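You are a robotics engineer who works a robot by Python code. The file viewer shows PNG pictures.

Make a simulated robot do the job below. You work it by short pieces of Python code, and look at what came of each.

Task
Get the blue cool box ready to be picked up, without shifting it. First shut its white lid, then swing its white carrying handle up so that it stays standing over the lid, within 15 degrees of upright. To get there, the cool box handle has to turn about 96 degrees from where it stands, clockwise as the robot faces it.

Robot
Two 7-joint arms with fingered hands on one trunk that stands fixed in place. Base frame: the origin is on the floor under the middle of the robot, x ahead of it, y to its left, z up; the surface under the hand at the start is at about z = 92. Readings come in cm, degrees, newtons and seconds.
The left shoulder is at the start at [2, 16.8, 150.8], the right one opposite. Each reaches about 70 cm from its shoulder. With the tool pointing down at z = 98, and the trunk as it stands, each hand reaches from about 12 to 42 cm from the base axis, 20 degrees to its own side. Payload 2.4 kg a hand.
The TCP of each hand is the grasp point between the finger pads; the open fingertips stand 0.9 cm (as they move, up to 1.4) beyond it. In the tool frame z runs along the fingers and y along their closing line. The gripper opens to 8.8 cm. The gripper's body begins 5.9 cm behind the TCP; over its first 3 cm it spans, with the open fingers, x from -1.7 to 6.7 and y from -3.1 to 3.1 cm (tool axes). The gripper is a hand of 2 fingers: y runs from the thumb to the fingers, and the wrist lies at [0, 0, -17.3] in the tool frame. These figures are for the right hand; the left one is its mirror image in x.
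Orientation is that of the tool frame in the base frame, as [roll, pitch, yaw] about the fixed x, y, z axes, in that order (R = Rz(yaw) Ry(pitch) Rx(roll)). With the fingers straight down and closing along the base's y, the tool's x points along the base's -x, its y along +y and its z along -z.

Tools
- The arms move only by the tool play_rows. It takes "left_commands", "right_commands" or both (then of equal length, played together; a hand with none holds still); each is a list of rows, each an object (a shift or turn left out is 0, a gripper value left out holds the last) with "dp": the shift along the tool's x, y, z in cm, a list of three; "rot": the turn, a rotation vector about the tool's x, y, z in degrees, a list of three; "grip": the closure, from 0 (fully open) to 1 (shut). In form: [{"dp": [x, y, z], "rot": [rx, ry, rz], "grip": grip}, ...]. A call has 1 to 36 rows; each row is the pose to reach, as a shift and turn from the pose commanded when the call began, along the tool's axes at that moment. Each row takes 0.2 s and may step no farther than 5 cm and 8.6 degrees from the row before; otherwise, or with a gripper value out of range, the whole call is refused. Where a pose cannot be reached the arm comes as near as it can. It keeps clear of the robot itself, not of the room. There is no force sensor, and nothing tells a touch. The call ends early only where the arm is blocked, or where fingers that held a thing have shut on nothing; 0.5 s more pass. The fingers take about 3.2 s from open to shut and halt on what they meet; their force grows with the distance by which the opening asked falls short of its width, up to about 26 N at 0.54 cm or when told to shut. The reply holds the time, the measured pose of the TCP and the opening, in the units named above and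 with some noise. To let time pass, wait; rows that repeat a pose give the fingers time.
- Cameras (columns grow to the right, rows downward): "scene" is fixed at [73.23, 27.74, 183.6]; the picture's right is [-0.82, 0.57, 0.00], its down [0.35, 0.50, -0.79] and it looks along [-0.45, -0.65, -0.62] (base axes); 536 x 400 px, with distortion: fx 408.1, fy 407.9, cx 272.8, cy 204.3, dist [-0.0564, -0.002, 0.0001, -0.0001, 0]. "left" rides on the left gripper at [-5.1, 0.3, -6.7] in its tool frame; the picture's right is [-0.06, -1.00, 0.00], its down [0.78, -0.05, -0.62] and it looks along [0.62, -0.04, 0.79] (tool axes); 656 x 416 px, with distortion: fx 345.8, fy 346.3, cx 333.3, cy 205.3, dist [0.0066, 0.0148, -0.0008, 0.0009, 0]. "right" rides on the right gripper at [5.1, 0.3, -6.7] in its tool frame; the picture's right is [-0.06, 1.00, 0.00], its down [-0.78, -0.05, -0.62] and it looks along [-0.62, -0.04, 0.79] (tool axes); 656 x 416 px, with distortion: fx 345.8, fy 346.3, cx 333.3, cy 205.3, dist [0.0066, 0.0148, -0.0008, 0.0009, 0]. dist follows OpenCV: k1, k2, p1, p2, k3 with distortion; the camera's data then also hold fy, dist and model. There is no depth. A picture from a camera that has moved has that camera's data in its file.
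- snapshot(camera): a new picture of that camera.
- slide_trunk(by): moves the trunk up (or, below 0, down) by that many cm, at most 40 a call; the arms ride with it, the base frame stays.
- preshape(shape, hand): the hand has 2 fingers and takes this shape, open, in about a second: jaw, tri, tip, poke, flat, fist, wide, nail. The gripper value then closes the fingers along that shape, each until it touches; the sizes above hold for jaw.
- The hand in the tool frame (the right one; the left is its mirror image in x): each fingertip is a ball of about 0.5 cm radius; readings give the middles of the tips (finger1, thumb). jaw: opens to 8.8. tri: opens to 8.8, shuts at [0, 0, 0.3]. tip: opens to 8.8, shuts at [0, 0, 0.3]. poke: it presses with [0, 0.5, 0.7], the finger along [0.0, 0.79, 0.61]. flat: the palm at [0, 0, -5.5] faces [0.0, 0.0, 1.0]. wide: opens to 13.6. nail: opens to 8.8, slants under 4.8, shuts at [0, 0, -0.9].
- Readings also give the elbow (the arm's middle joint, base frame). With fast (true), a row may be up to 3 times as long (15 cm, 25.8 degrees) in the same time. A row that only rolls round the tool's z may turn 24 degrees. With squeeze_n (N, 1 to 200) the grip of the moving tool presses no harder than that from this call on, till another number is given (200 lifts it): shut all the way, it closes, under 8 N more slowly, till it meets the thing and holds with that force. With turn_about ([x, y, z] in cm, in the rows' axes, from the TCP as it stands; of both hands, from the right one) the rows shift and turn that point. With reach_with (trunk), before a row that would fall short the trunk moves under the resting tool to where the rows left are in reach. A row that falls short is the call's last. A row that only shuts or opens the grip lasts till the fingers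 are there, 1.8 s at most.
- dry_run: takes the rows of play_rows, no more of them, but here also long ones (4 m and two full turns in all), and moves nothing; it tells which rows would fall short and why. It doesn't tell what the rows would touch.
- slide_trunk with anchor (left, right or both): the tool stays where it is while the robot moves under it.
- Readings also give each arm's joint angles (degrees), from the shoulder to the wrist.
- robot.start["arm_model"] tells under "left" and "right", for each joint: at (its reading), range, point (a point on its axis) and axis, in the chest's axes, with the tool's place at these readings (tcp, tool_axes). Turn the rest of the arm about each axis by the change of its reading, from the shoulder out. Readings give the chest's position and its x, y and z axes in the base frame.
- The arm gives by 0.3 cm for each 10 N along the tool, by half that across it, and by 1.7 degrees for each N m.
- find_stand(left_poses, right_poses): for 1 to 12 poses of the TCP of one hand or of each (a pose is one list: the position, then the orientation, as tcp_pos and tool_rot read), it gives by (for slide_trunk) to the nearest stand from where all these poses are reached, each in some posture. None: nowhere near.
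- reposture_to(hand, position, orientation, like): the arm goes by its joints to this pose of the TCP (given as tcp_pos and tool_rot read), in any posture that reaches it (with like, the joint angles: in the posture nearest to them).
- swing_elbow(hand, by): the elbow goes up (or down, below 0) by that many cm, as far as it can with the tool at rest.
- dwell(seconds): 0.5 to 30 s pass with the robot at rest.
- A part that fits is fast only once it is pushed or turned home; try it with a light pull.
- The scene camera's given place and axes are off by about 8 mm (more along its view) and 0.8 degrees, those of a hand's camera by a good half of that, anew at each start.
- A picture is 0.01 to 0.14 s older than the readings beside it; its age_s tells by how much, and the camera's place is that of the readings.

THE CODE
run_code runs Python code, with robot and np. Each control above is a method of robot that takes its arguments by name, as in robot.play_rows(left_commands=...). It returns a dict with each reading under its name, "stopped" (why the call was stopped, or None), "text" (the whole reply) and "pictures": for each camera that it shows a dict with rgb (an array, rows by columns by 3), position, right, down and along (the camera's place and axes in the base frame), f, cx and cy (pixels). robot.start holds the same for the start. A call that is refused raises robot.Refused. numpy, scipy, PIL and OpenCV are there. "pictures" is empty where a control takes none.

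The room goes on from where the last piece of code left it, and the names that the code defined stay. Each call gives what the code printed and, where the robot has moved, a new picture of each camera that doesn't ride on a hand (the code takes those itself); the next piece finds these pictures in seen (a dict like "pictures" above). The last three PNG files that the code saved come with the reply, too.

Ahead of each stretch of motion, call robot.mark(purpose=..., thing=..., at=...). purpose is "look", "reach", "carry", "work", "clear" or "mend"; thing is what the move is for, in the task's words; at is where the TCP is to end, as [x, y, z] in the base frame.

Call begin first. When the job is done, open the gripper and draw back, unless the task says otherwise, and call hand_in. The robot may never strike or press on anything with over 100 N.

Request:
begin()

```text
The code runs in /workdir/runs/start0.
t: 0.0
left_tcp_pos: [35.79, -0.03, 144.78]
left_tool_rot: [179.9, 0.0, -179.9]
left_opening: 8.78
left_shape: jaw
left_fingertips: [[-0.01, 4.96, 0.28], [0.03, -4.99, 0.29]]
left_joint angles: [114.3, 20.2, -96.7, 95.7, -67.4, 89.7, -15.7]
left_elbow: [26.12, 23.34, 160.92]
right_tcp_pos: [29.7, -39.57, 157.83]
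right_tool_rot: [180.0, -0.1, 180.0]
right_opening: 8.79
right_shape: jaw
right_fingertips: [[0.06, 4.84, 0.37], [0.02, -4.89, 0.3]]
right_joint angles: [-2.1, 127.7, 13.4, 81.2, -53.2, 103.6, 91.1]
right_elbow: [5.4, -37.77, 167.58]
trunk travel left (down, up): [-73.6, 11.4]
chest position: [0.35, -0.19, 150.84]
chest axes: [[1.0, -0.0002, -0.0041], [0.0002, 1.0, 0.0013], [0.0041, -0.0013, 1.0]]
at 0 s; pictures: scene
```

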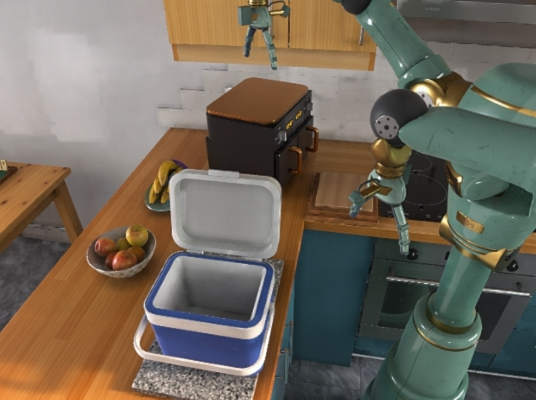

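```python
from PIL import Image
import cv2, json
print(robot.start.keys())
print(robot.start['arm_model'])
pics={}
for c in ['scene','left','right']:
    r=robot.snapshot(camera=c)
    p=r['pictures'][c]
    pics[c]=p
    print(c,{k:v for k,v in p.items() if k!='rgb'})
    im=Image.fromarray(p['rgb'])
    im=im.resize((im.width*2,im.height*2),Image.LANCZOS)
    im.save(f'{c}0.png')
```

```text
dict_keys(['stopped', 'text', 't', 'left_tcp_pos', 'left_tool_rot', 'left_opening', 'left_shape', 'left_fingertips', 'left_joint angles', 'left_elbow', 'right_tcp_pos', 'right_tool_rot', 'right_opening', 'right_shape', 'right_fingertips', 'right_joint angles', 'right_elbow', 'trunk travel left (down, up)', 'chest position', 'chest axes', 'pictures', 'arm_model'])
{'left': {'at': [114.28, 20.16, -96.66, 95.68, -67.39, 89.72, -15.73], 'range': [[-66.0, 170.0], [-23.0, 147.0], [-147.0, 147.0], [2.0, 144.0], [-164.0, 164.0], [-115.0, 115.0], [-172.0, 172.0]], 'point': [[1.59, 10.58, 0.03], [1.59, 16.98, 0.02], [8.53, 19.78, 3.16], [25.69, 23.76, 10.6], [30.31, 16.77, 11.66], [34.95, 0.44, 11.64], [34.98, 0.43, 6.14]], 'axis': [[0.0, -1.0, 0.0013], [-0.4136, 0.0012, 0.9105], [-0.8547, -0.3452, -0.3878], [0.3744, 0.1076, -0.921], [-0.2733, 0.9619, 0.0013], [0.9619, 0.2733, 0.0055], [-0.0063, 0.0019, 1.0]], 'slides': [False, False, False, False, False, False, False], 'tcp': [35.06, 0.41, -5.67], 'tool_axes': [[-1.0, -0.0023, -0.0063], [-0.0023, 1.0, -0.0019], [0.0063, -0.0019, -1.0]]}, 'right': {'at': [-2.14, 127.71, 13.41, 81.2, -53.17, 103.63, 91.1], 'range': [[-66.0, 170.0], [-23.0, 147.0], [-147.0, 147.0], [2.0, 144.0], [-164.0, 164.0], [-115.0, 115.0], [-172.0, 172.0]], 'point': [[1.59, -10.17, 0.05], [1.59, -16.58, 0.06], [1.77, -22.99, 5.03], [4.86, -37.56, 17.03], [12.25, -39.61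, 20.56], [28.72, -39.28, 24.65], [28.75, -39.28, 19.15]], 'axis': [[0.0, -1.0, 0.0013], [-0.9994, 0.0001, 0.0347], [0.0212, -0.7903, 0.6123], [-0.205, 0.596, 0.7764], [0.9703, 0.0195, 0.2413], [-0.0199, 0.9998, -0.0006], [0.0058, -0.0005, -1.0]], 'slides': [False, False, False, False, False, False, False], 'tcp': [28.82, -39.29, 7.34], 'tool_axes': [[-1.0, -0.0008, -0.0058], [-0.0008, 1.0, -0.0005], [0.0058, -0.0005, -1.0]]}}
scene {'position': array([ 73.23,  27.74, 183.6 ]), 'right': array([-0.8195,  0.5731,  0.    ]), 'down': array([ 0.3526,  0.5042, -0.7884]), 'along': array([-0.4518, -0.6461, -0.6152]), 'f': 408.1, 'cx': 272.8, 'cy': 204.3, 'fy': 407.9, 'dist': array([-0.0564, -0.002 ,  0.0001, -0.0001,  0.    ]), 'model': 'radial', 'age_s': 0.106}
left {'position': array([ 40.84,   0.35, 151.5 ]), 'right': array([ 6.40e-02, -9.98e-01, -8.00e-04]), 'down': array([-0.7833, -0.0507,  0.6196]), 'along': array([-0.6184, -0.039 , -0.7849]), 'f': 345.8, 'cx': 333.3, 'cy': 205.3, 'fy': 346.3, 'dist': array([ 0.0066,  0.0148, -0.0008,  0.0009,  0.    ]), 'model': 'radial', 'age_s': 0.043}
right {'position': array([ 24.68, -39.45, 164.5 ]), 'right': array([6.090e-02, 9.981e-01, 7.000e-04]), 'down': array([ 0.7854, -0.0482,  0.6172]), 'along': array([ 0.616 , -0.037 , -0.7869]), 'f': 345.8, 'cx': 333.3, 'cy': 205.3, 'fy': 346.3, 'dist': array([ 0.0066,  0.0148, -0.0008,  0.0009,  0.    ]), 'model': 'radial', 'age_s': 0.046}
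at 0 s; pictures: scene0.png, left0.png, right0.png
```

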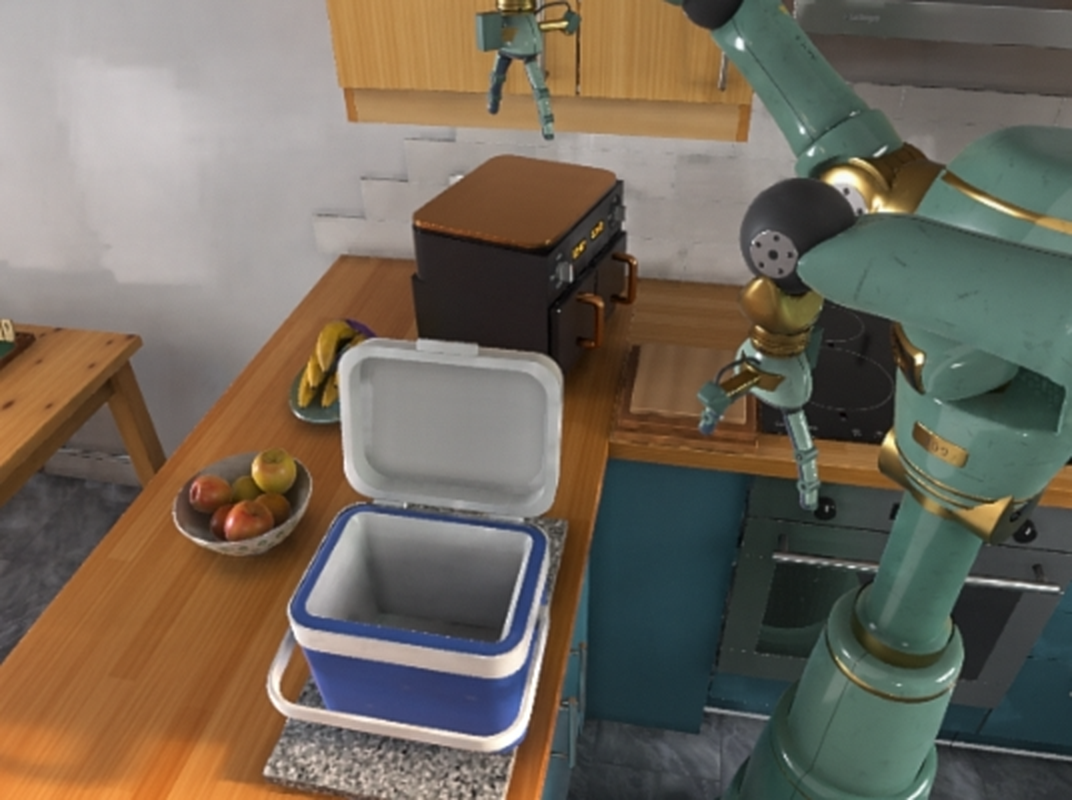

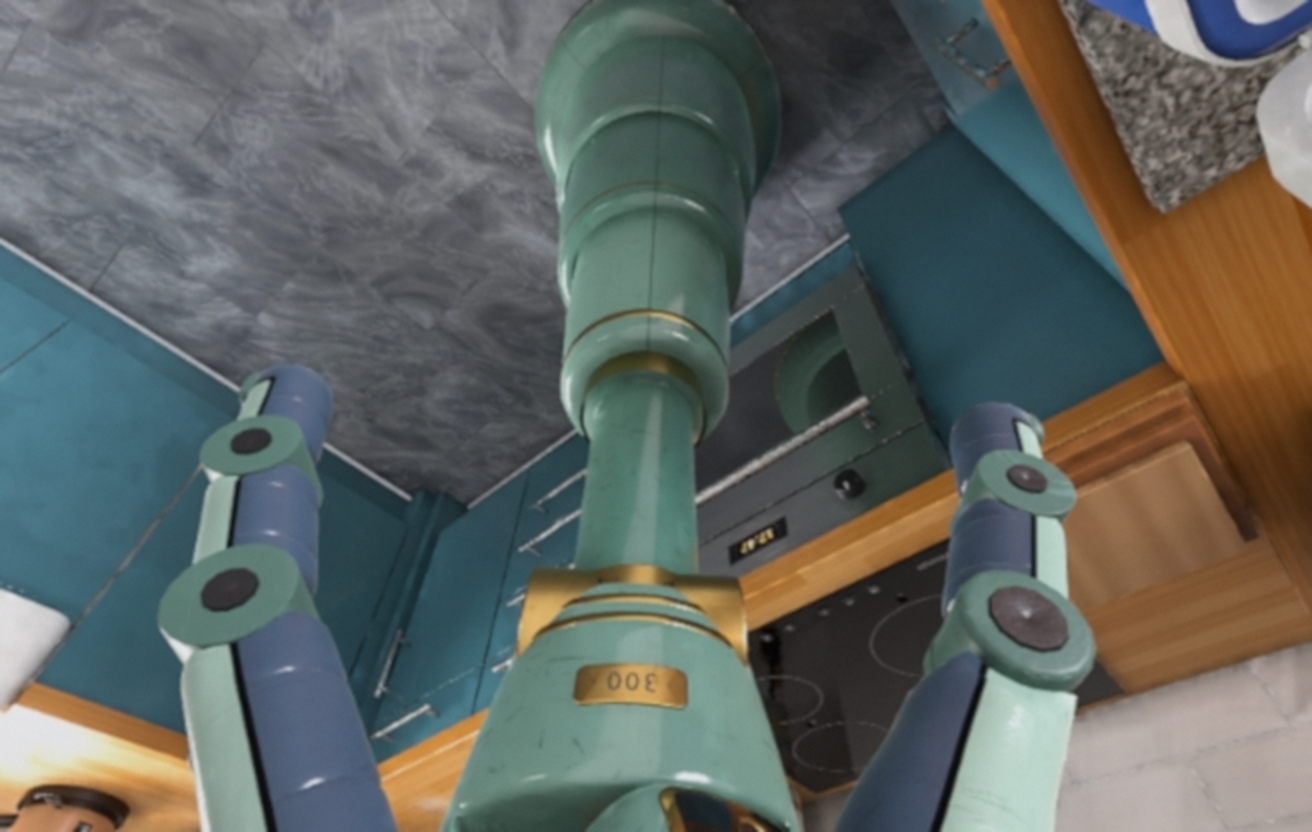

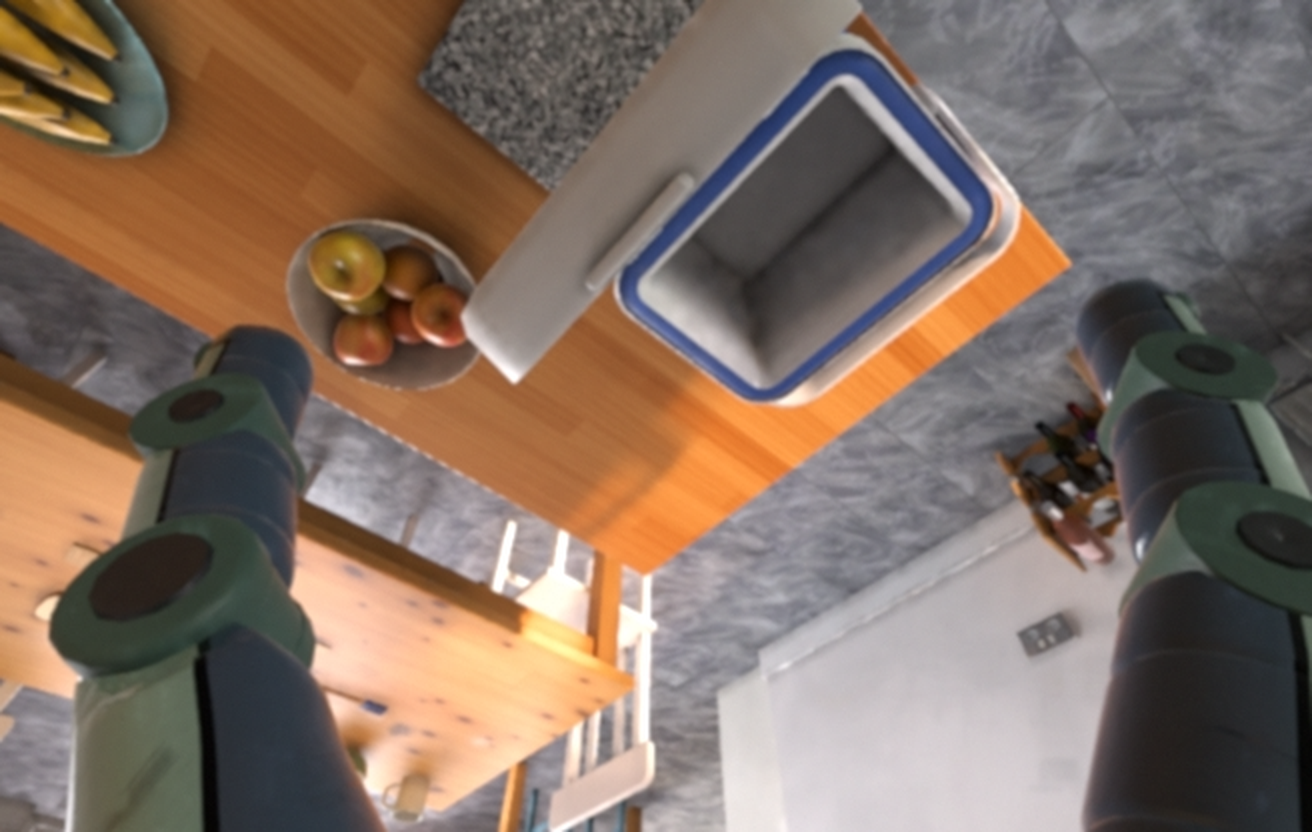

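```python
from PIL import ImageDraw
def K(p): return np.array([[p['f'],0,p['cx']],[0,p['fy'],p['cy']],[0,0,1.]])
def Rc(p): return np.array([p['right'],p['down'],p['along']])
def ray(p,uv):
    u=cv2.undistortPoints(np.array([[uv]],float),K(p),np.array(p['dist'],float))[0,0]
    d=Rc(p).T@np.array([u[0],u[1],1.]); return np.array(p['position'],float),d/np.linalg.norm(d)
def proj(p,X):
    X=np.atleast_2d(np.array(X,float)); Xc=(X-p['position'])@Rc(p).T
    uv,_=cv2.projectPoints(Xc,np.zeros(3),np.zeros(3),K(p),np.array(p['dist'],float)); return uv[:,0]
def atz(p,uv,z):
    o,d=ray(p,uv); return o+d*(z-o[2])/d[2]
def tri(obs):
    A=np.zeros((3,3));b=np.zeros(3)
    for p,uv in obs:
        o,d=ray(p,uv);M=np.eye(3)-np.outer(d,d);A+=M;b+=M@o
    X=np.linalg.solve(A,b)
    return X,[np.round(proj(p,X)[0]-uv,1) for p,uv in obs]
def crop(p,box,s,name,step=10,polys=None,pts=None,grid=True):
    im=Image.fromarray(p['rgb']).crop(box); im=im.resize((im.width*s,im.height*s),Image.BICUBIC)
    d=ImageDraw.Draw(im,'RGBA')
    f=lambda u,v:((u-box[0]+.5)*s,(v-box[1]+.5)*s)
    if grid:
      for u in range((box[0]//step+1)*step,box[2],step):
        x=f(u,0)[0]; d.line([(x,0),(x,im.height)],fill=(255,255,0,40)); d.text((x+1,0),str(u),fill=(255,255,0,255))
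      for v in range((box[1]//step+1)*step,box[3],step):
        y=f(0,v)[1]; d.line([(0,y),(im.width,y)],fill=(255,255,0,40)); d.text((0,y),str(v),fill=(255,255,0,255))
    for P,col in (polys or []):
        uv=proj(p,P); d.line([f(*q) for q in uv],fill=col,width=1)
    for P,col in (pts or []):
        x,y=f(*proj(p,P)[0]); d.ellipse([x-3,y-3,x+3,y+3],outline=col)
    im.save(name)
# average several stills to cut the grain
def avg(c,n=6):
    ps=[robot.snapshot(camera=c)['pictures'][c] for _ in range(n)]
    p=dict(ps[-1]); p['rgb']=np.mean([q['rgb'] for q in ps],0).round().astype(np.uint8)
    for k in ['position','right','down','along']: p[k]=np.mean([q[k] for q in ps],0)
    return p
S0=avg('scene');R0=avg('right');L0=avg('left')
crop(S0,(120,160,300,280),7,'a.png');crop(S0,(120,240,300,400),7,'b.png');crop(R0,(220,0,540,220),4,'c.png',20)
```

```text
at 0 s; pictures: a.png, b.png, c.png
```

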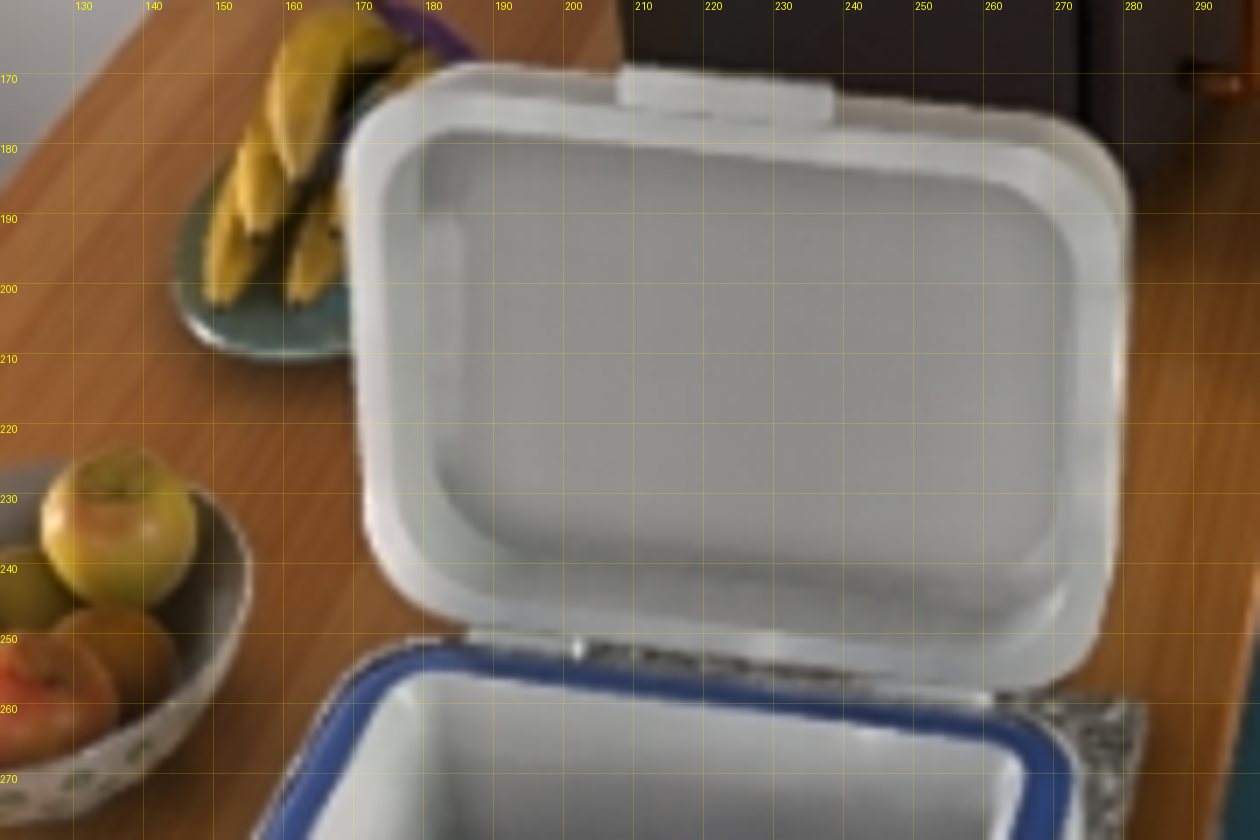

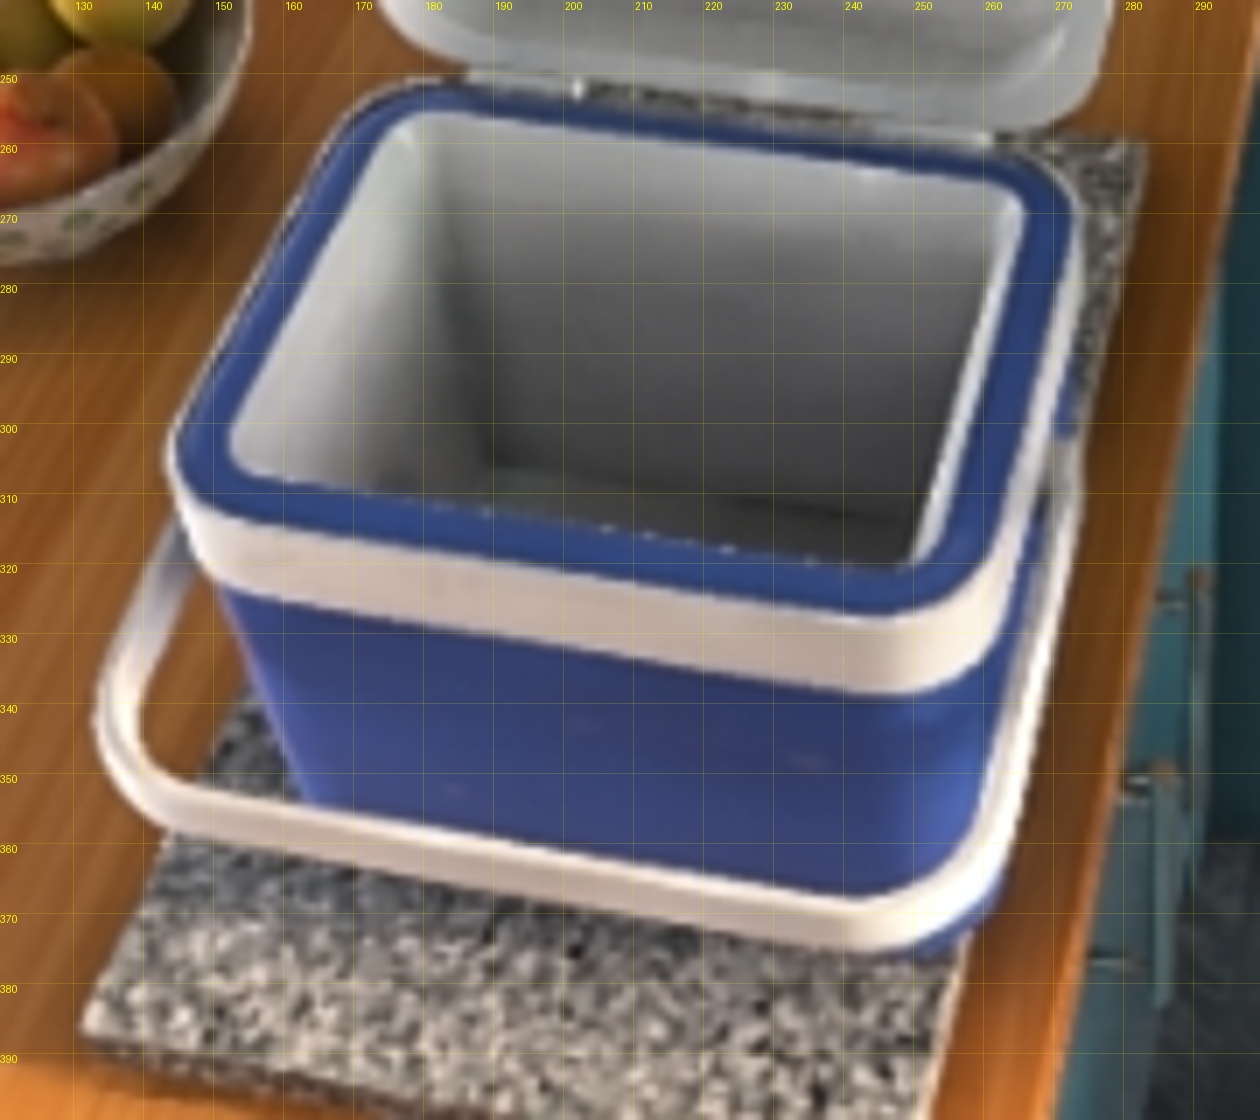

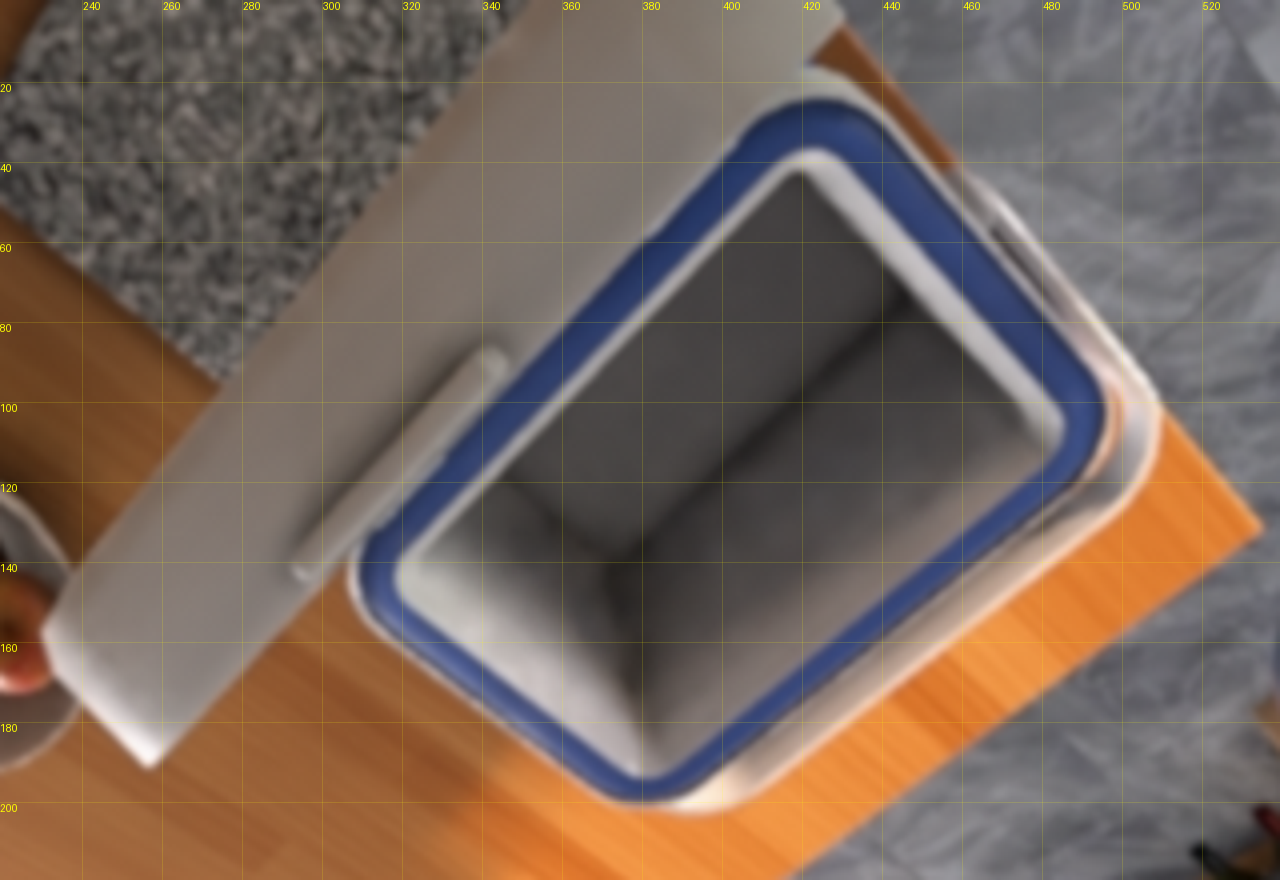

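```python
np.set_printoptions(precision=2,suppress=True)
C=[]
for a,b in [((176,254.5),(314,144)),((267.5,266),(422,32)),((251.5,321.5),(489,107)),((149,306.5),(381,198))]:
    X,e=tri([(S0,a),(R0,b)]);C.append(X);print(X,e)
C=np.array(C)
for i in range(4): print(C[(i+1)%4]-C[i],np.linalg.norm(C[(i+1)%4]-C[i]))
print('tab',tri([(S0,(208,169.5)),(R0,(294,143))]),tri([(S0,(238.5,172))   ,(R0,(343,87))]))
print('board', tri([(S0,(283,260)),(L0,(582,106))]))
for uv in [(131,386),(283,260),(252,399)]: print(atz(S0,uv,93.5))
print(atz(R0,(209,39),93.5))
print('counter',atz(R0,(535,132),92),atz(R0,(321,287),92),atz(S0,(304,221),92),atz(S0,(269,399),92))
crop(L0,(490,0,656,130),7,'c.png',10)
```

```text
[ 52.04 -44.25 112.51] [array([-0.5, -0.2]), array([ 0.4, -0.7])]
[ 35.95 -27.97 112.8 ] [array([-0.5, -0. ]), array([ 0.6, -0.8])]
[ 47.4  -16.73 112.87] [array([0.4, 0. ]), array([-0.5,  0.5])]
[ 63.67 -32.76 112.89] [array([-1.1, -0.4]), array([ 0.8, -1.1])]
[-16.09  16.28   0.29] 22.89652574515897
[11.45 11.24  0.08] 16.04099045597497
[ 16.27 -16.03   0.01] 22.837859308672808
[-11.62 -11.49  -0.38] 16.349141333934526
tab (array([ 40.9 , -44.31, 133.14]), [array([-0.6, -0.3]), array([ 0.8, -1.2])]) (array([ 35.71, -39.24, 133.15]), [array([0.2, 0. ]), array([-0.3,  0.3])])
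board (array([ 19.03, -44.72,  91.51]), [array([-1. , -1.7]), array([-3.9, -0.8])])
[ 73.08 -29.68  93.5 ]
[ 20.38 -42.4   93.5 ]
[ 51.63 -11.3   93.5 ]
[ 39.04 -63.83  93.5 ]
counter [63.16  4.19 92.  ] [115.03 -48.94  92.  ] [  2.49 -54.54  92.  ] [48.09 -9.73 92.  ]
at 0 s; pictures: c.png
```

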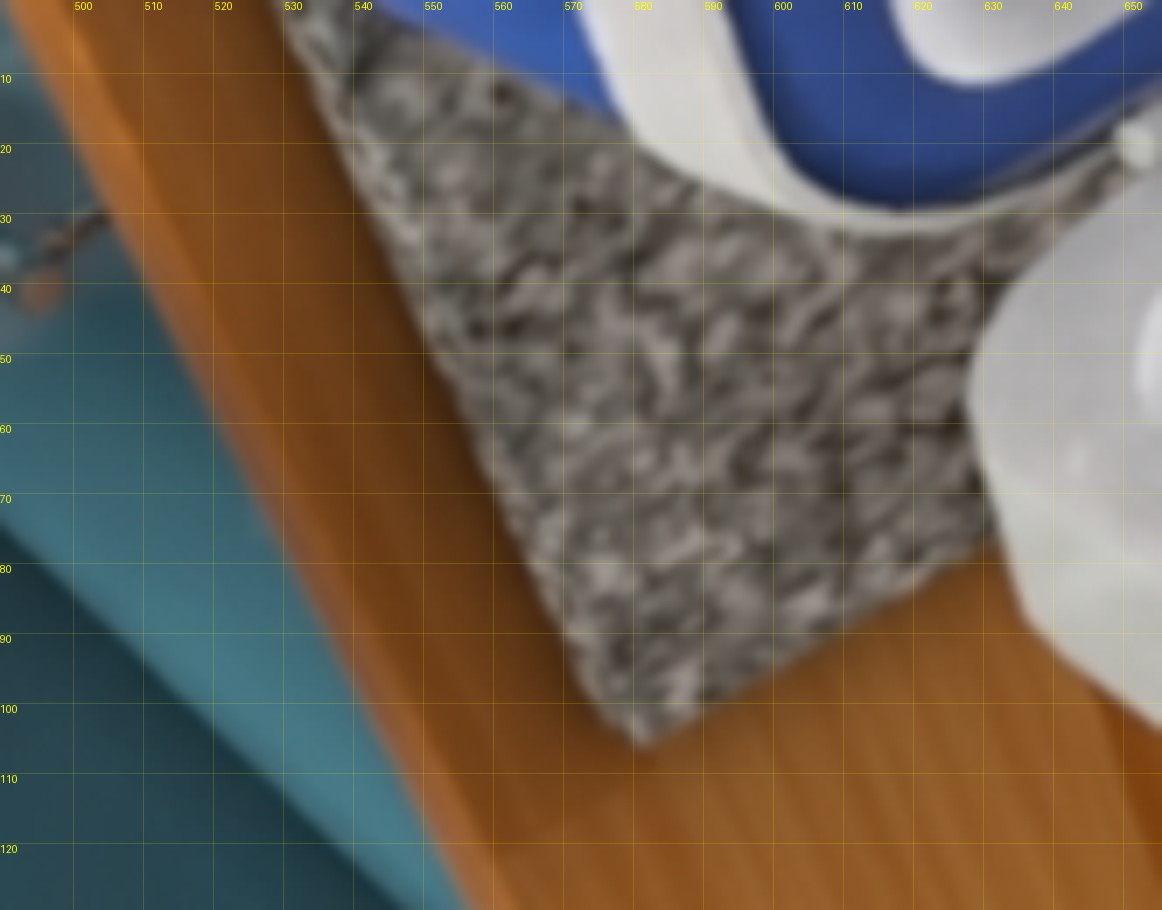

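```python
c0=np.array([*C.mean(0)[:2],0.])
ang=np.radians(-45.2)
U=np.array([np.cos(ang),np.sin(ang),0]);V=np.array([-np.sin(ang),np.cos(ang),0]);Z=np.array([0,0,1.])
B=np.array([U,V,Z]).T
def W(u,v,z): return c0+u*U+v*V+z*Z
def Bx(X): return (np.array(X)-c0)@B
def atplane(p,uv,ax,val):
    o,d=ray(p,uv);o=Bx(o);d=d@B
    return o+d*(val-o[ax])/d[ax]
print([Bx(x) for x in C])
print('cams',Bx(S0['position']),Bx(R0['position']),Bx(L0['position']))
print('shoulders',Bx([2,16.8,150.8]),Bx([2,-16.8,150.8]))
print('tcp',Bx(robot.start['left_tcp_pos']),Bx(robot.start['right_tcp_pos']))
print('outer rim front',atplane(S0,(200,321),2,112.8),'near',atplane(S0,(266.5,295),2,112.8),'far',atplane(S0,(155,279),2,112.8),'back',atplane(S0,(225,256.5),2,112.8))
print('band bottom',atplane(S0,(200,332),1,10.2))
print('hinge',atplane(S0,(202,252),2,113),atplane(S0,(260,259),2,113),Bx(tri([(S0,(260.5,259)),(L0,(651,20))])[0]))
print('tab',Bx([40.9,-44.31,133.14]),Bx([35.71,-39.24,133.15]))
# handle bar: line along u, in scene (200,363.3) centre; right cam outer edge (450,168)
for z in [103,104,105,106,107,108,109]:
    print(z,'S top',atplane(S0,(200,360.5),2,z),'S bot',atplane(S0,(200,367.5),2,z),'R out',atplane(R0,(450,168),2,z),'S far',atplane(S0,(138,325),2,z),'S near',atplane(S0,(269,338),2,z),'R near',atplane(R0,(490,73),2,z))
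crop(S0,(240,280,290,380),10,'a.png',10);crop(R0,(440,30,520,140),10,'b.png',10)
```

```text
[array([ 11.42,  -8.12, 112.51]), array([-11.48,  -8.07, 112.8 ]), array([-11.39,   7.97, 112.87]), array([ 11.45,   8.22, 112.89])]
cams [-24.74  57.64 183.6 ] [-11.27 -24.16 164.5 ] [-28.13  15.35 151.5 ]
shoulders [-67.17  -0.62 150.8 ] [-43.32 -24.29 150.8 ]
tcp [-31.41  11.5  144.78] [ -7.65 -20.68 157.83]
outer rim front [ -0.75   9.75 112.8 ] near [-13.02   0.52 112.8 ] far [ 13.05   0.61 112.8 ] back [ -0.86  -9.32 112.8 ]
band bottom [ -0.51  10.2  109.5 ]
hinge [  5.04  -9.61 113.  ] [ -9.43  -9.83 113.  ] [ -9.16 -11.22 111.79]
tab [  3.61 -16.07 133.14] [ -3.65 -16.18 133.15]
103 S top [ -0.64  13.   103.  ] S bot [ -1.15  14.59 103.  ] R out [  1.21  19.55 103.  ] S far [ 16.56   6.94 103.  ] S near [-14.31   4.73 103.  ] R near [-15.03   8.88 103.  ]
104 S top [ -0.94  13.55 104.  ] S bot [ -1.44  15.13 104.  ] R out [  1.01  18.84 104.  ] S far [ 16.05   7.57 104.  ] S near [-14.44   5.38 104.  ] R near [-14.97   8.35 104.  ]
105 S top [ -1.24  14.11 105.  ] S bot [ -1.74  15.66 105.  ] R out [  0.81  18.13 105.  ] S far [ 15.54   8.2  105.  ] S near [-14.57   6.04 105.  ] R near [-14.91   7.81 105.  ]
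106 S top [ -1.53  14.66 106.  ] S bot [ -2.03  16.19 106.  ] R out [  0.6   17.42 106.  ] S far [ 15.03   8.83 106.  ] S near [-14.7   6.7 106. ] R near [-14.85   7.27 106.  ]
107 S top [ -1.83  15.22 107.  ] S bot [ -2.32  16.73 107.  ] R out [  0.4   16.71 107.  ] S far [ 14.51   9.46 107.  ] S near [-14.82   7.35 107.  ] R near [-14.79   6.74 107.  ]
108 S top [ -2.13  15.77 108.  ] S bot [ -2.61  17.26 108.  ] R out [  0.2  16.  108. ] S far [ 14.    10.09 108.  ] S near [-14.95   8.01 108.  ] R near [-14.73   6.2  108.  ]
109 S top [ -2.43  16.32 109.  ] S bot [ -2.91  17.8  109.  ] R out [ -0.01  15.28 109.  ] S far [ 13.49  10.72 109.  ] S near [-15.08   8.66 109.  ] R near [-14.67   5.66 109.  ]
at 0 s; pictures: a.png, b.png
```

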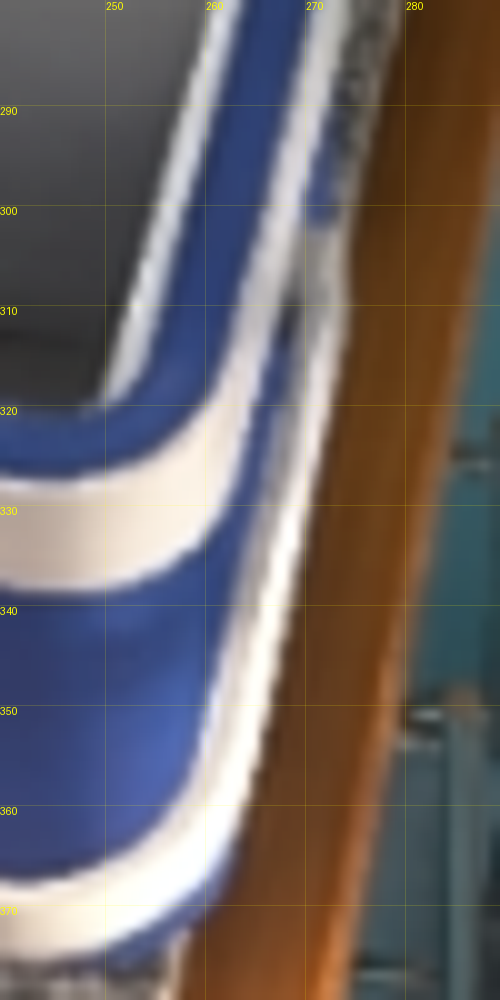

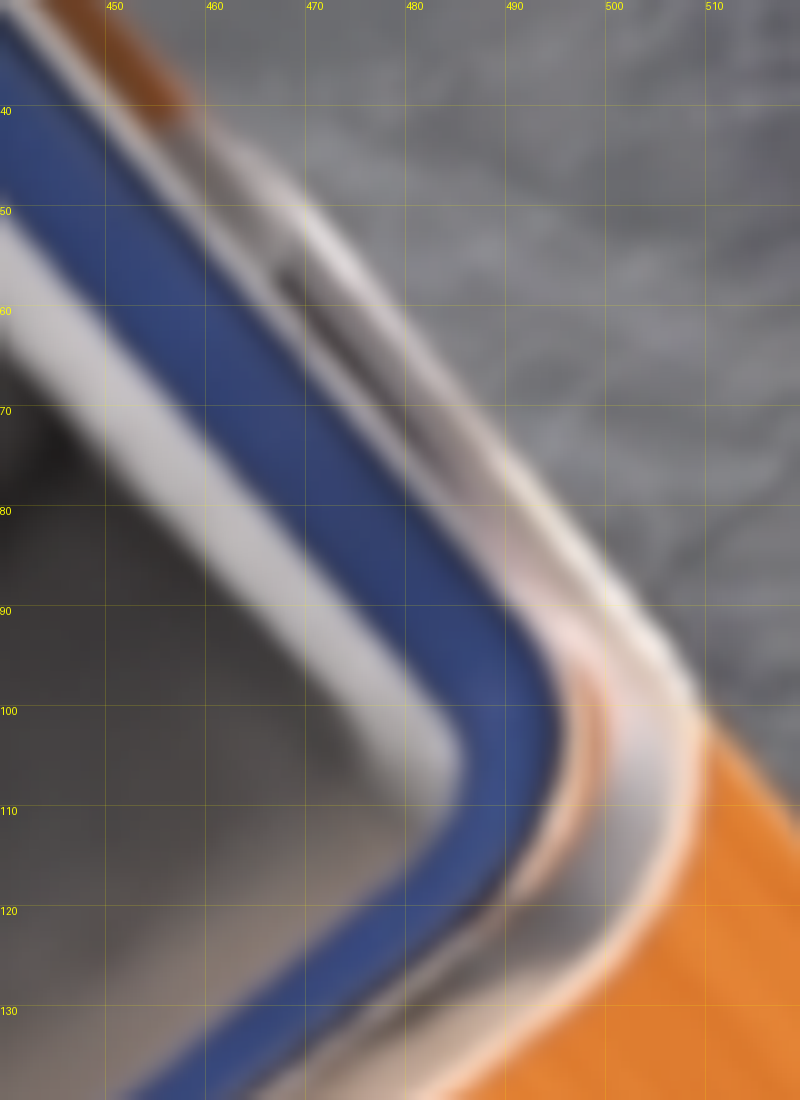

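```python
from scipy.spatial.transform import Rotation as Rot, Slerp
print('pivot',atplane(S0,(271.5,307),1,0),atplane(R0,(464,49),1,0))
def er(t): t=np.radians(t); return np.cos(t)*V+np.sin(t)*Z
def et(t): t=np.radians(t); return -np.sin(t)*V+np.cos(t)*Z
def rrect(a,b,r,n=8):
    P=[]
    for k,(sx,sy) in enumerate([(1,1),(-1,1),(-1,-1),(1,-1)]):
        for t in np.linspace(0,np.pi/2,n)+k*np.pi/2: P.append((sx*(a-r)+r*np.cos(t),sy*(b-r)+r*np.sin(t)))
    return P+[P[0]]
M=dict(a=13.35,b=10.0,r=3.3,zr=112.8,hv=-10.7,hz=112.8,th=105,T=3.7,pz=108.2,R=16.1,ph=-6)
def model(M):
    out=[]
    rr=rrect(M['a'],M['b'],M['r'])
    out.append(([W(u,v,M['zr']) for u,v in rr],(255,0,0,255)))
    H=W(0,M['hv'],M['hz'])
    for h,col in [(0,(0,255,0,255)),(M['T'],(0,255,255,255))]:
        out.append(([H+u*U+(v-M['hv'])*er(M['th'])+(h+M['zr']-M['hz'])*et(M['th']) for u,v in rr],col))
    Pv=W(0,0,M['pz'])
    hp=[(14.5,0)]+rrect(14.5,M['R'],3.5)[:16]+[(-14.5,0)]
    for h in (-1,1): out.append(([Pv+u*U+r*er(M['ph'])+h*et(M['ph']) for u,r in hp],(255,0,255,255)))
    return out
crop(S0,(120,160,300,400),5,'a.png',polys=model(M),grid=False);crop(R0,(220,0,540,220),4,'b.png',polys=model(M),grid=False);crop(L0,(490,0,656,130),6,'c.png',polys=model(M),grid=False)
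def Rtool(t): return np.array([-er(t),-et(t),U]).T
def rpy(R): return Rot.from_matrix(R).as_euler('xyz',degrees=True)
def pose(p,R): return [*map(float,p),*map(float,rpy(R))]
H=W(0,M['hv'],M['hz']);Pv=W(0,0,M['pz'])
poses=[pose(H-12.3*U+16*er(t)+1.9*et(t),Rtool(t)) for t in (105,70,35,6)]+[pose(Pv-12*U+15.7*er(t),Rtool(t)) for t in (-6,30,60,90)]
print(robot.find_stand(left_poses=poses))
```

```text
pivot [-14.03   0.   108.17] [-14.09   0.   108.23]
code5:28: UserWarning: Gimbal lock detected. Setting third angle to zero since it is not possible to uniquely determine all angles.
  poses=[pose(H-12.3*U+16*er(t)+1.9*et(t),Rtool(t)) for t in (105,70,35,6)]+[pose(Pv-12*U+15.7*er(t),Rtool(t)) for t in (-6,30,60,90)]
{'stopped': None, 'text': 'by: None', 'by': None, 'pictures': {}}
at 0 s; pictures: scene, a.png, b.png, c.png
```

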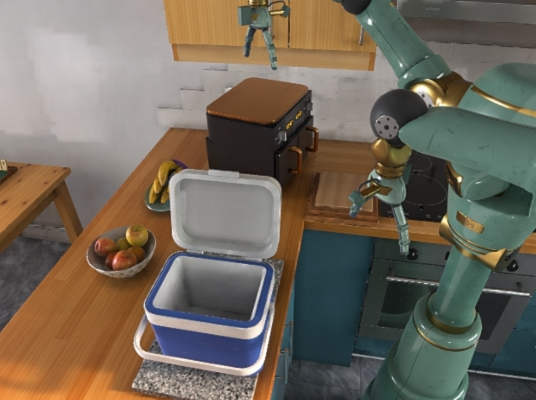

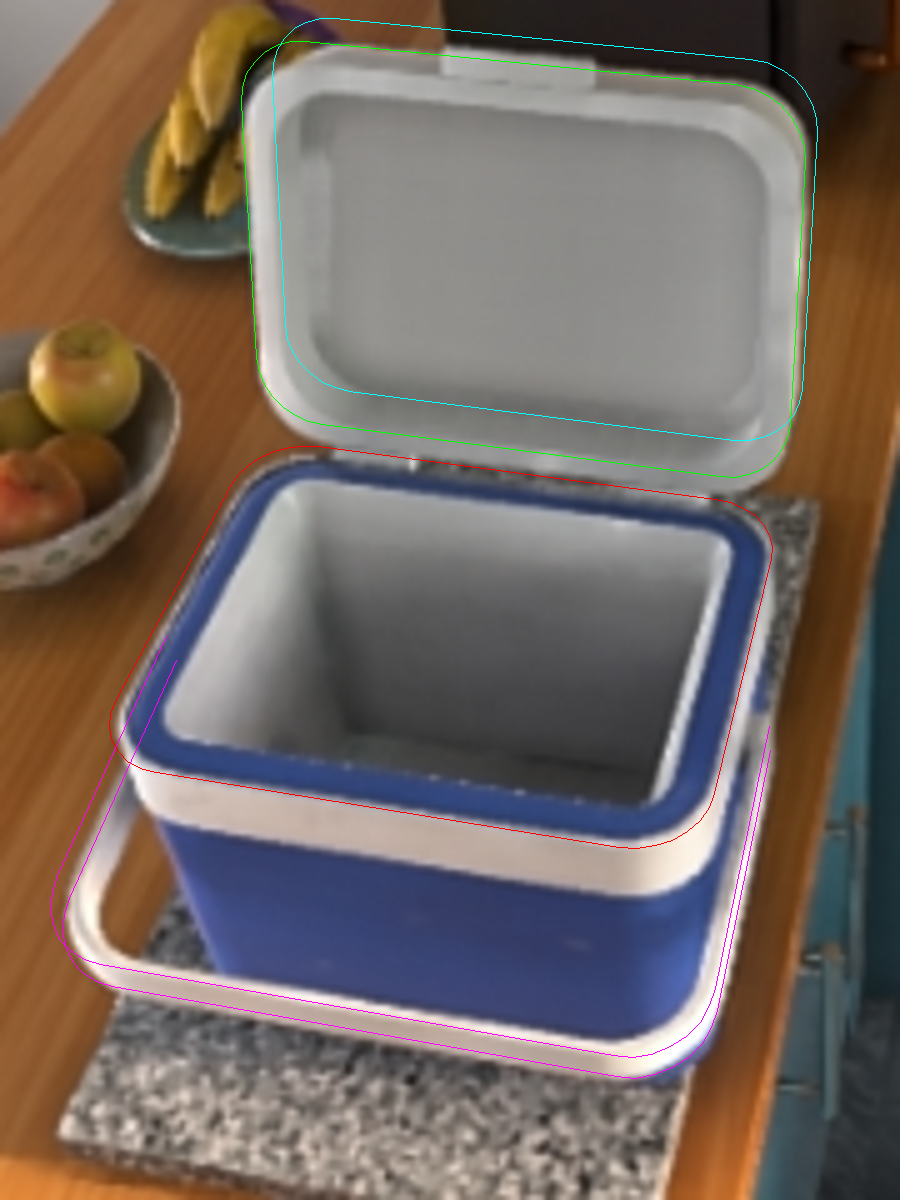

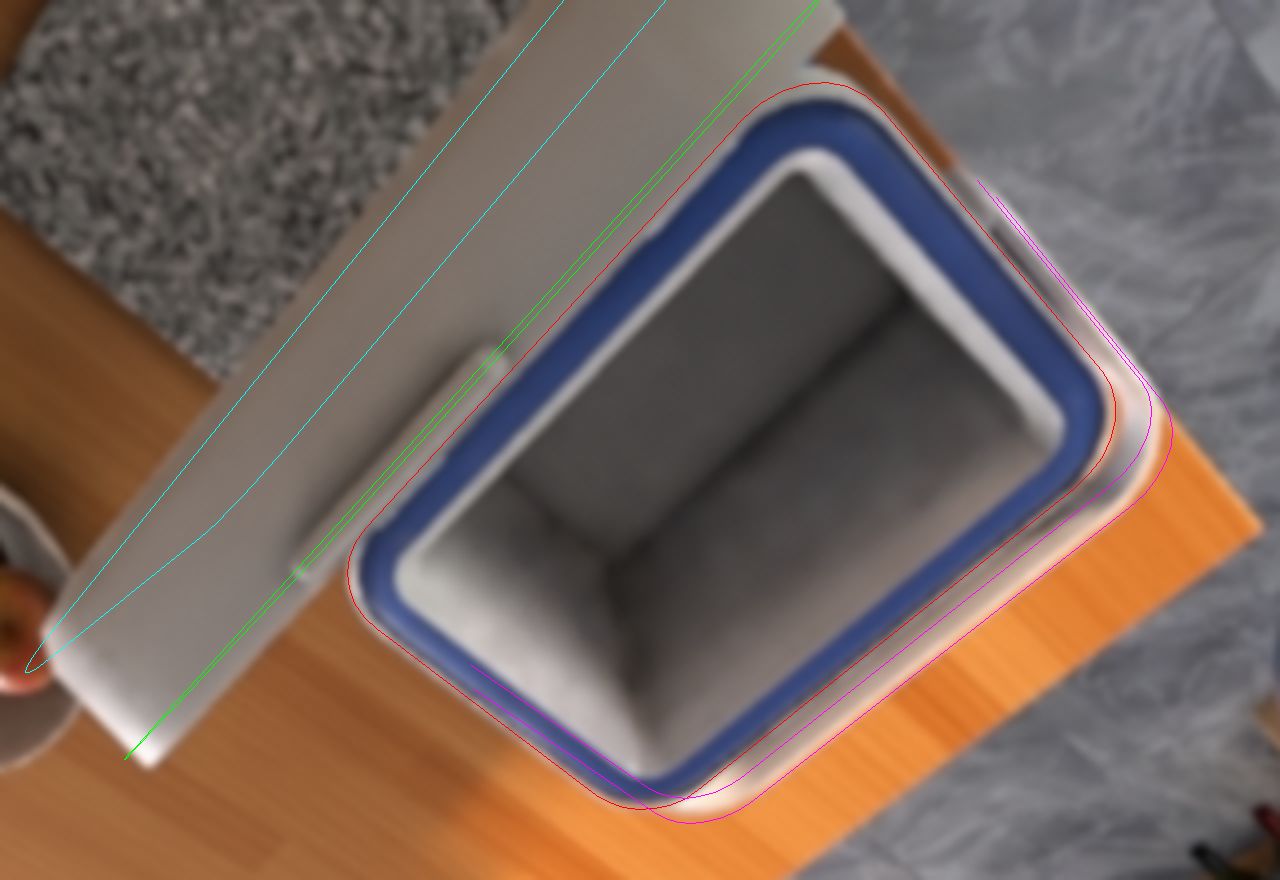

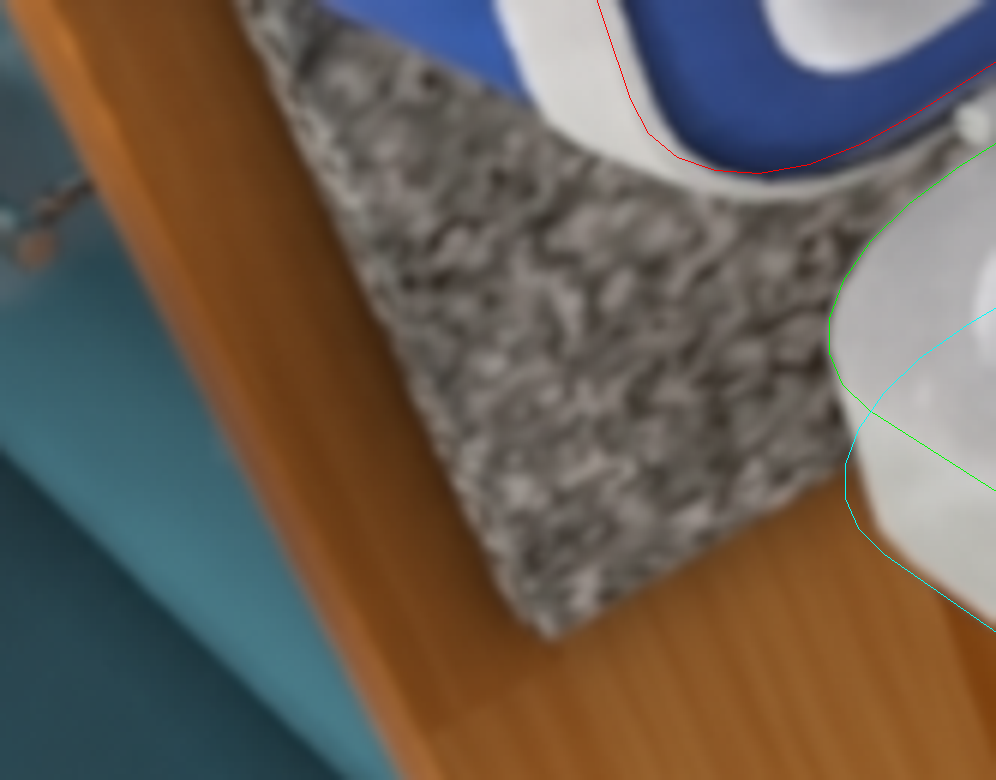

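```python
import warnings; warnings.filterwarnings('ignore')
def RtoolR(t): return np.array([er(t),et(t),U]).T
for name,ts,f in [('lid',(105,70,35,6),lambda t:H-12.3*U+16*er(t)+1.9*et(t)),('handle',(-6,30,60,89),lambda t:Pv-12*U+15.7*er(t))]:
    for t in ts:
        print(name,t,f(t),'L',robot.find_stand(left_poses=[pose(f(t),Rtool(t))])['by'],robot.find_stand(left_poses=[pose(f(t),RtoolR(t))])['by'],
          'R',robot.find_stand(right_poses=[pose(f(t),RtoolR(t))])['by'],robot.find_stand(right_poses=[pose(f(t),Rtool(t))])['by'])
AM=robot.start['arm_model']
for h in AM:
    P=np.array(AM[h]['point']);print(np.linalg.norm(P[3]-P[1]),np.linalg.norm(P[5]-P[3]))
```

```text
lid 105 [ 29.26 -33.45 127.76] L None -10.0 R 0.0 0.0
lid 70 [ 36.12 -26.64 128.48] L -10.0 -10.0 R 0.0 0.0
lid 35 [ 42.03 -20.77 123.53] L -10.0 -10.0 R 0.0 0.0
lid 6 [ 44.66 -18.16 116.36] L -20.0 -20.0 R -10.0 -10.0
handle -6 [ 52.39 -10.91 106.56] L -40.0 -40.0 R -60.0 -60.0
handle 30 [ 50.96 -12.33 116.05] L -30.0 -30.0 R -20.0 -20.0
handle 60 [ 46.88 -16.38 121.8 ] L -20.0 -20.0 R -10.0 -10.0
handle 89 [ 41.5  -21.72 123.9 ] L -10.0 -10.0 R -10.0 0.0
27.179308306136125 25.112777624149825
27.181504741275827 25.106222336305393
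at 0 s; pictures: scene
```

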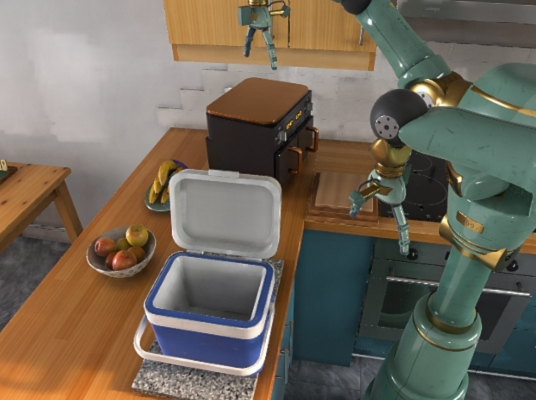

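```python
from scipy.optimize import least_squares
st=robot.start
def cur(h,s=None):
    s=s or st
    return np.array(s[h+'_tcp_pos'],float),Rot.from_euler('xyz',s[h+'_tool_rot'],degrees=True).as_matrix()
def fk(h,q,chest=None,cax=None):
    m=AM[h];R=np.eye(3);t=np.zeros(3);pts=[]
    for i in range(7):
        a=np.array(m['axis'][i]);a=a/np.linalg.norm(a);p=np.array(m['point'][i])
        pts.append(R@p+t)
        Ri=Rot.from_rotvec(a*np.radians(q[i]-m['at'][i])).as_matrix()
        t=t+R@(p-Ri@p);R=R@Ri
    chest=np.array(st['chest position'] if chest is None else chest);A=np.array(st['chest axes'] if cax is None else cax).T
    return chest+A@(R@np.array(m['tcp'])+t),A@R@np.array(m['tool_axes']).T,[chest+A@p for p in pts]
print(fk('left',st['left_joint angles']))
def row(p0,R0_,p,R,g=None):
    r=dict(dp=[float(x) for x in R0_.T@(p-p0)],rot=[float(x) for x in Rot.from_matrix(R0_.T@R).as_rotvec(degrees=True)])
    if g is not None:r['grip']=float(g)
    return r
p0,Rl=cur('left')
for t in (-6,30,60):
    print(robot.dry_run(left_commands=[row(p0,Rl,Pv-12*U+15.7*er(t),Rtool(t))])['text'])
for z in range(140,100,-3):
    p=W(-12,15.6,z);print(z,robot.find_stand(left_poses=[pose(p,Rtool(-6))])['by'],round(np.linalg.norm(p-17.3*U-[2,16.8,150.8]),1))
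```

```text
(array([ 35.4 ,   0.25, 145.02]), array([[-1., -0.,  0.],
       [-0.,  1., -0.],
       [-0., -0., -1.]]), [array([  1.94,  10.39, 150.88]), array([  1.94,  16.79, 150.88]), array([  8.89,  19.59, 153.99]), array([ 26.08,  23.57, 161.37]), array([ 30.71,  16.58, 162.4 ]), array([ 35.35,   0.25, 162.33]), array([ 35.36,   0.25, 156.83])])
left hand would fall short: row 1 (row 1: the arm is stretched; short by 6.5 cm and 15.0 degrees; the last pose is in reach with the trunk moved by -20.0 cm; with reach_with the robot looks for a place from which the rows are in reach)
left fingertips at the last pose, as now bent (base frame): [[52.2, -11.4, 101.8], [52.9, -10.6, 111.7]]
left hand would fall short: row 1 (row 1: the arm is stretched; short by 0.7 cm and 2.0 degrees; the last pose is in reach with the trunk moved by -10.0 cm; with reach_with the robot looks for a place from which the rows are in reach)
left fingertips at the last pose, as now bent (base frame): [[52.8, -10.7, 111.9], [49.3, -14.1, 120.5]]
left hand would fall short: row 1 (row 1: joint 5 at its end (1 is at the shoulder); short by 9.9 cm and 30.0 degrees; another posture of the arm reaches the last pose; with reach_with the robot looks for a place from which the rows are in reach)
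left fingertips at the last pose, as now bent (base frame): [[50.0, -13.4, 119.5], [43.9, -19.5, 124.4]]
140 -10.0 42.6
137 -10.0 43.4
134 -10.0 44.5
131 -10.0 45.7
128 -20.0 47.1
125 -20.0 48.6
122 -20.0 50.3
119 -30.0 52.0
116 -30.0 53.9
113 -30.0 55.9
110 -30.0 58.0
107 -40.0 60.1
104 -40.0 62.3
101 -40.0 64.6
at 0 s; pictures: scene
```

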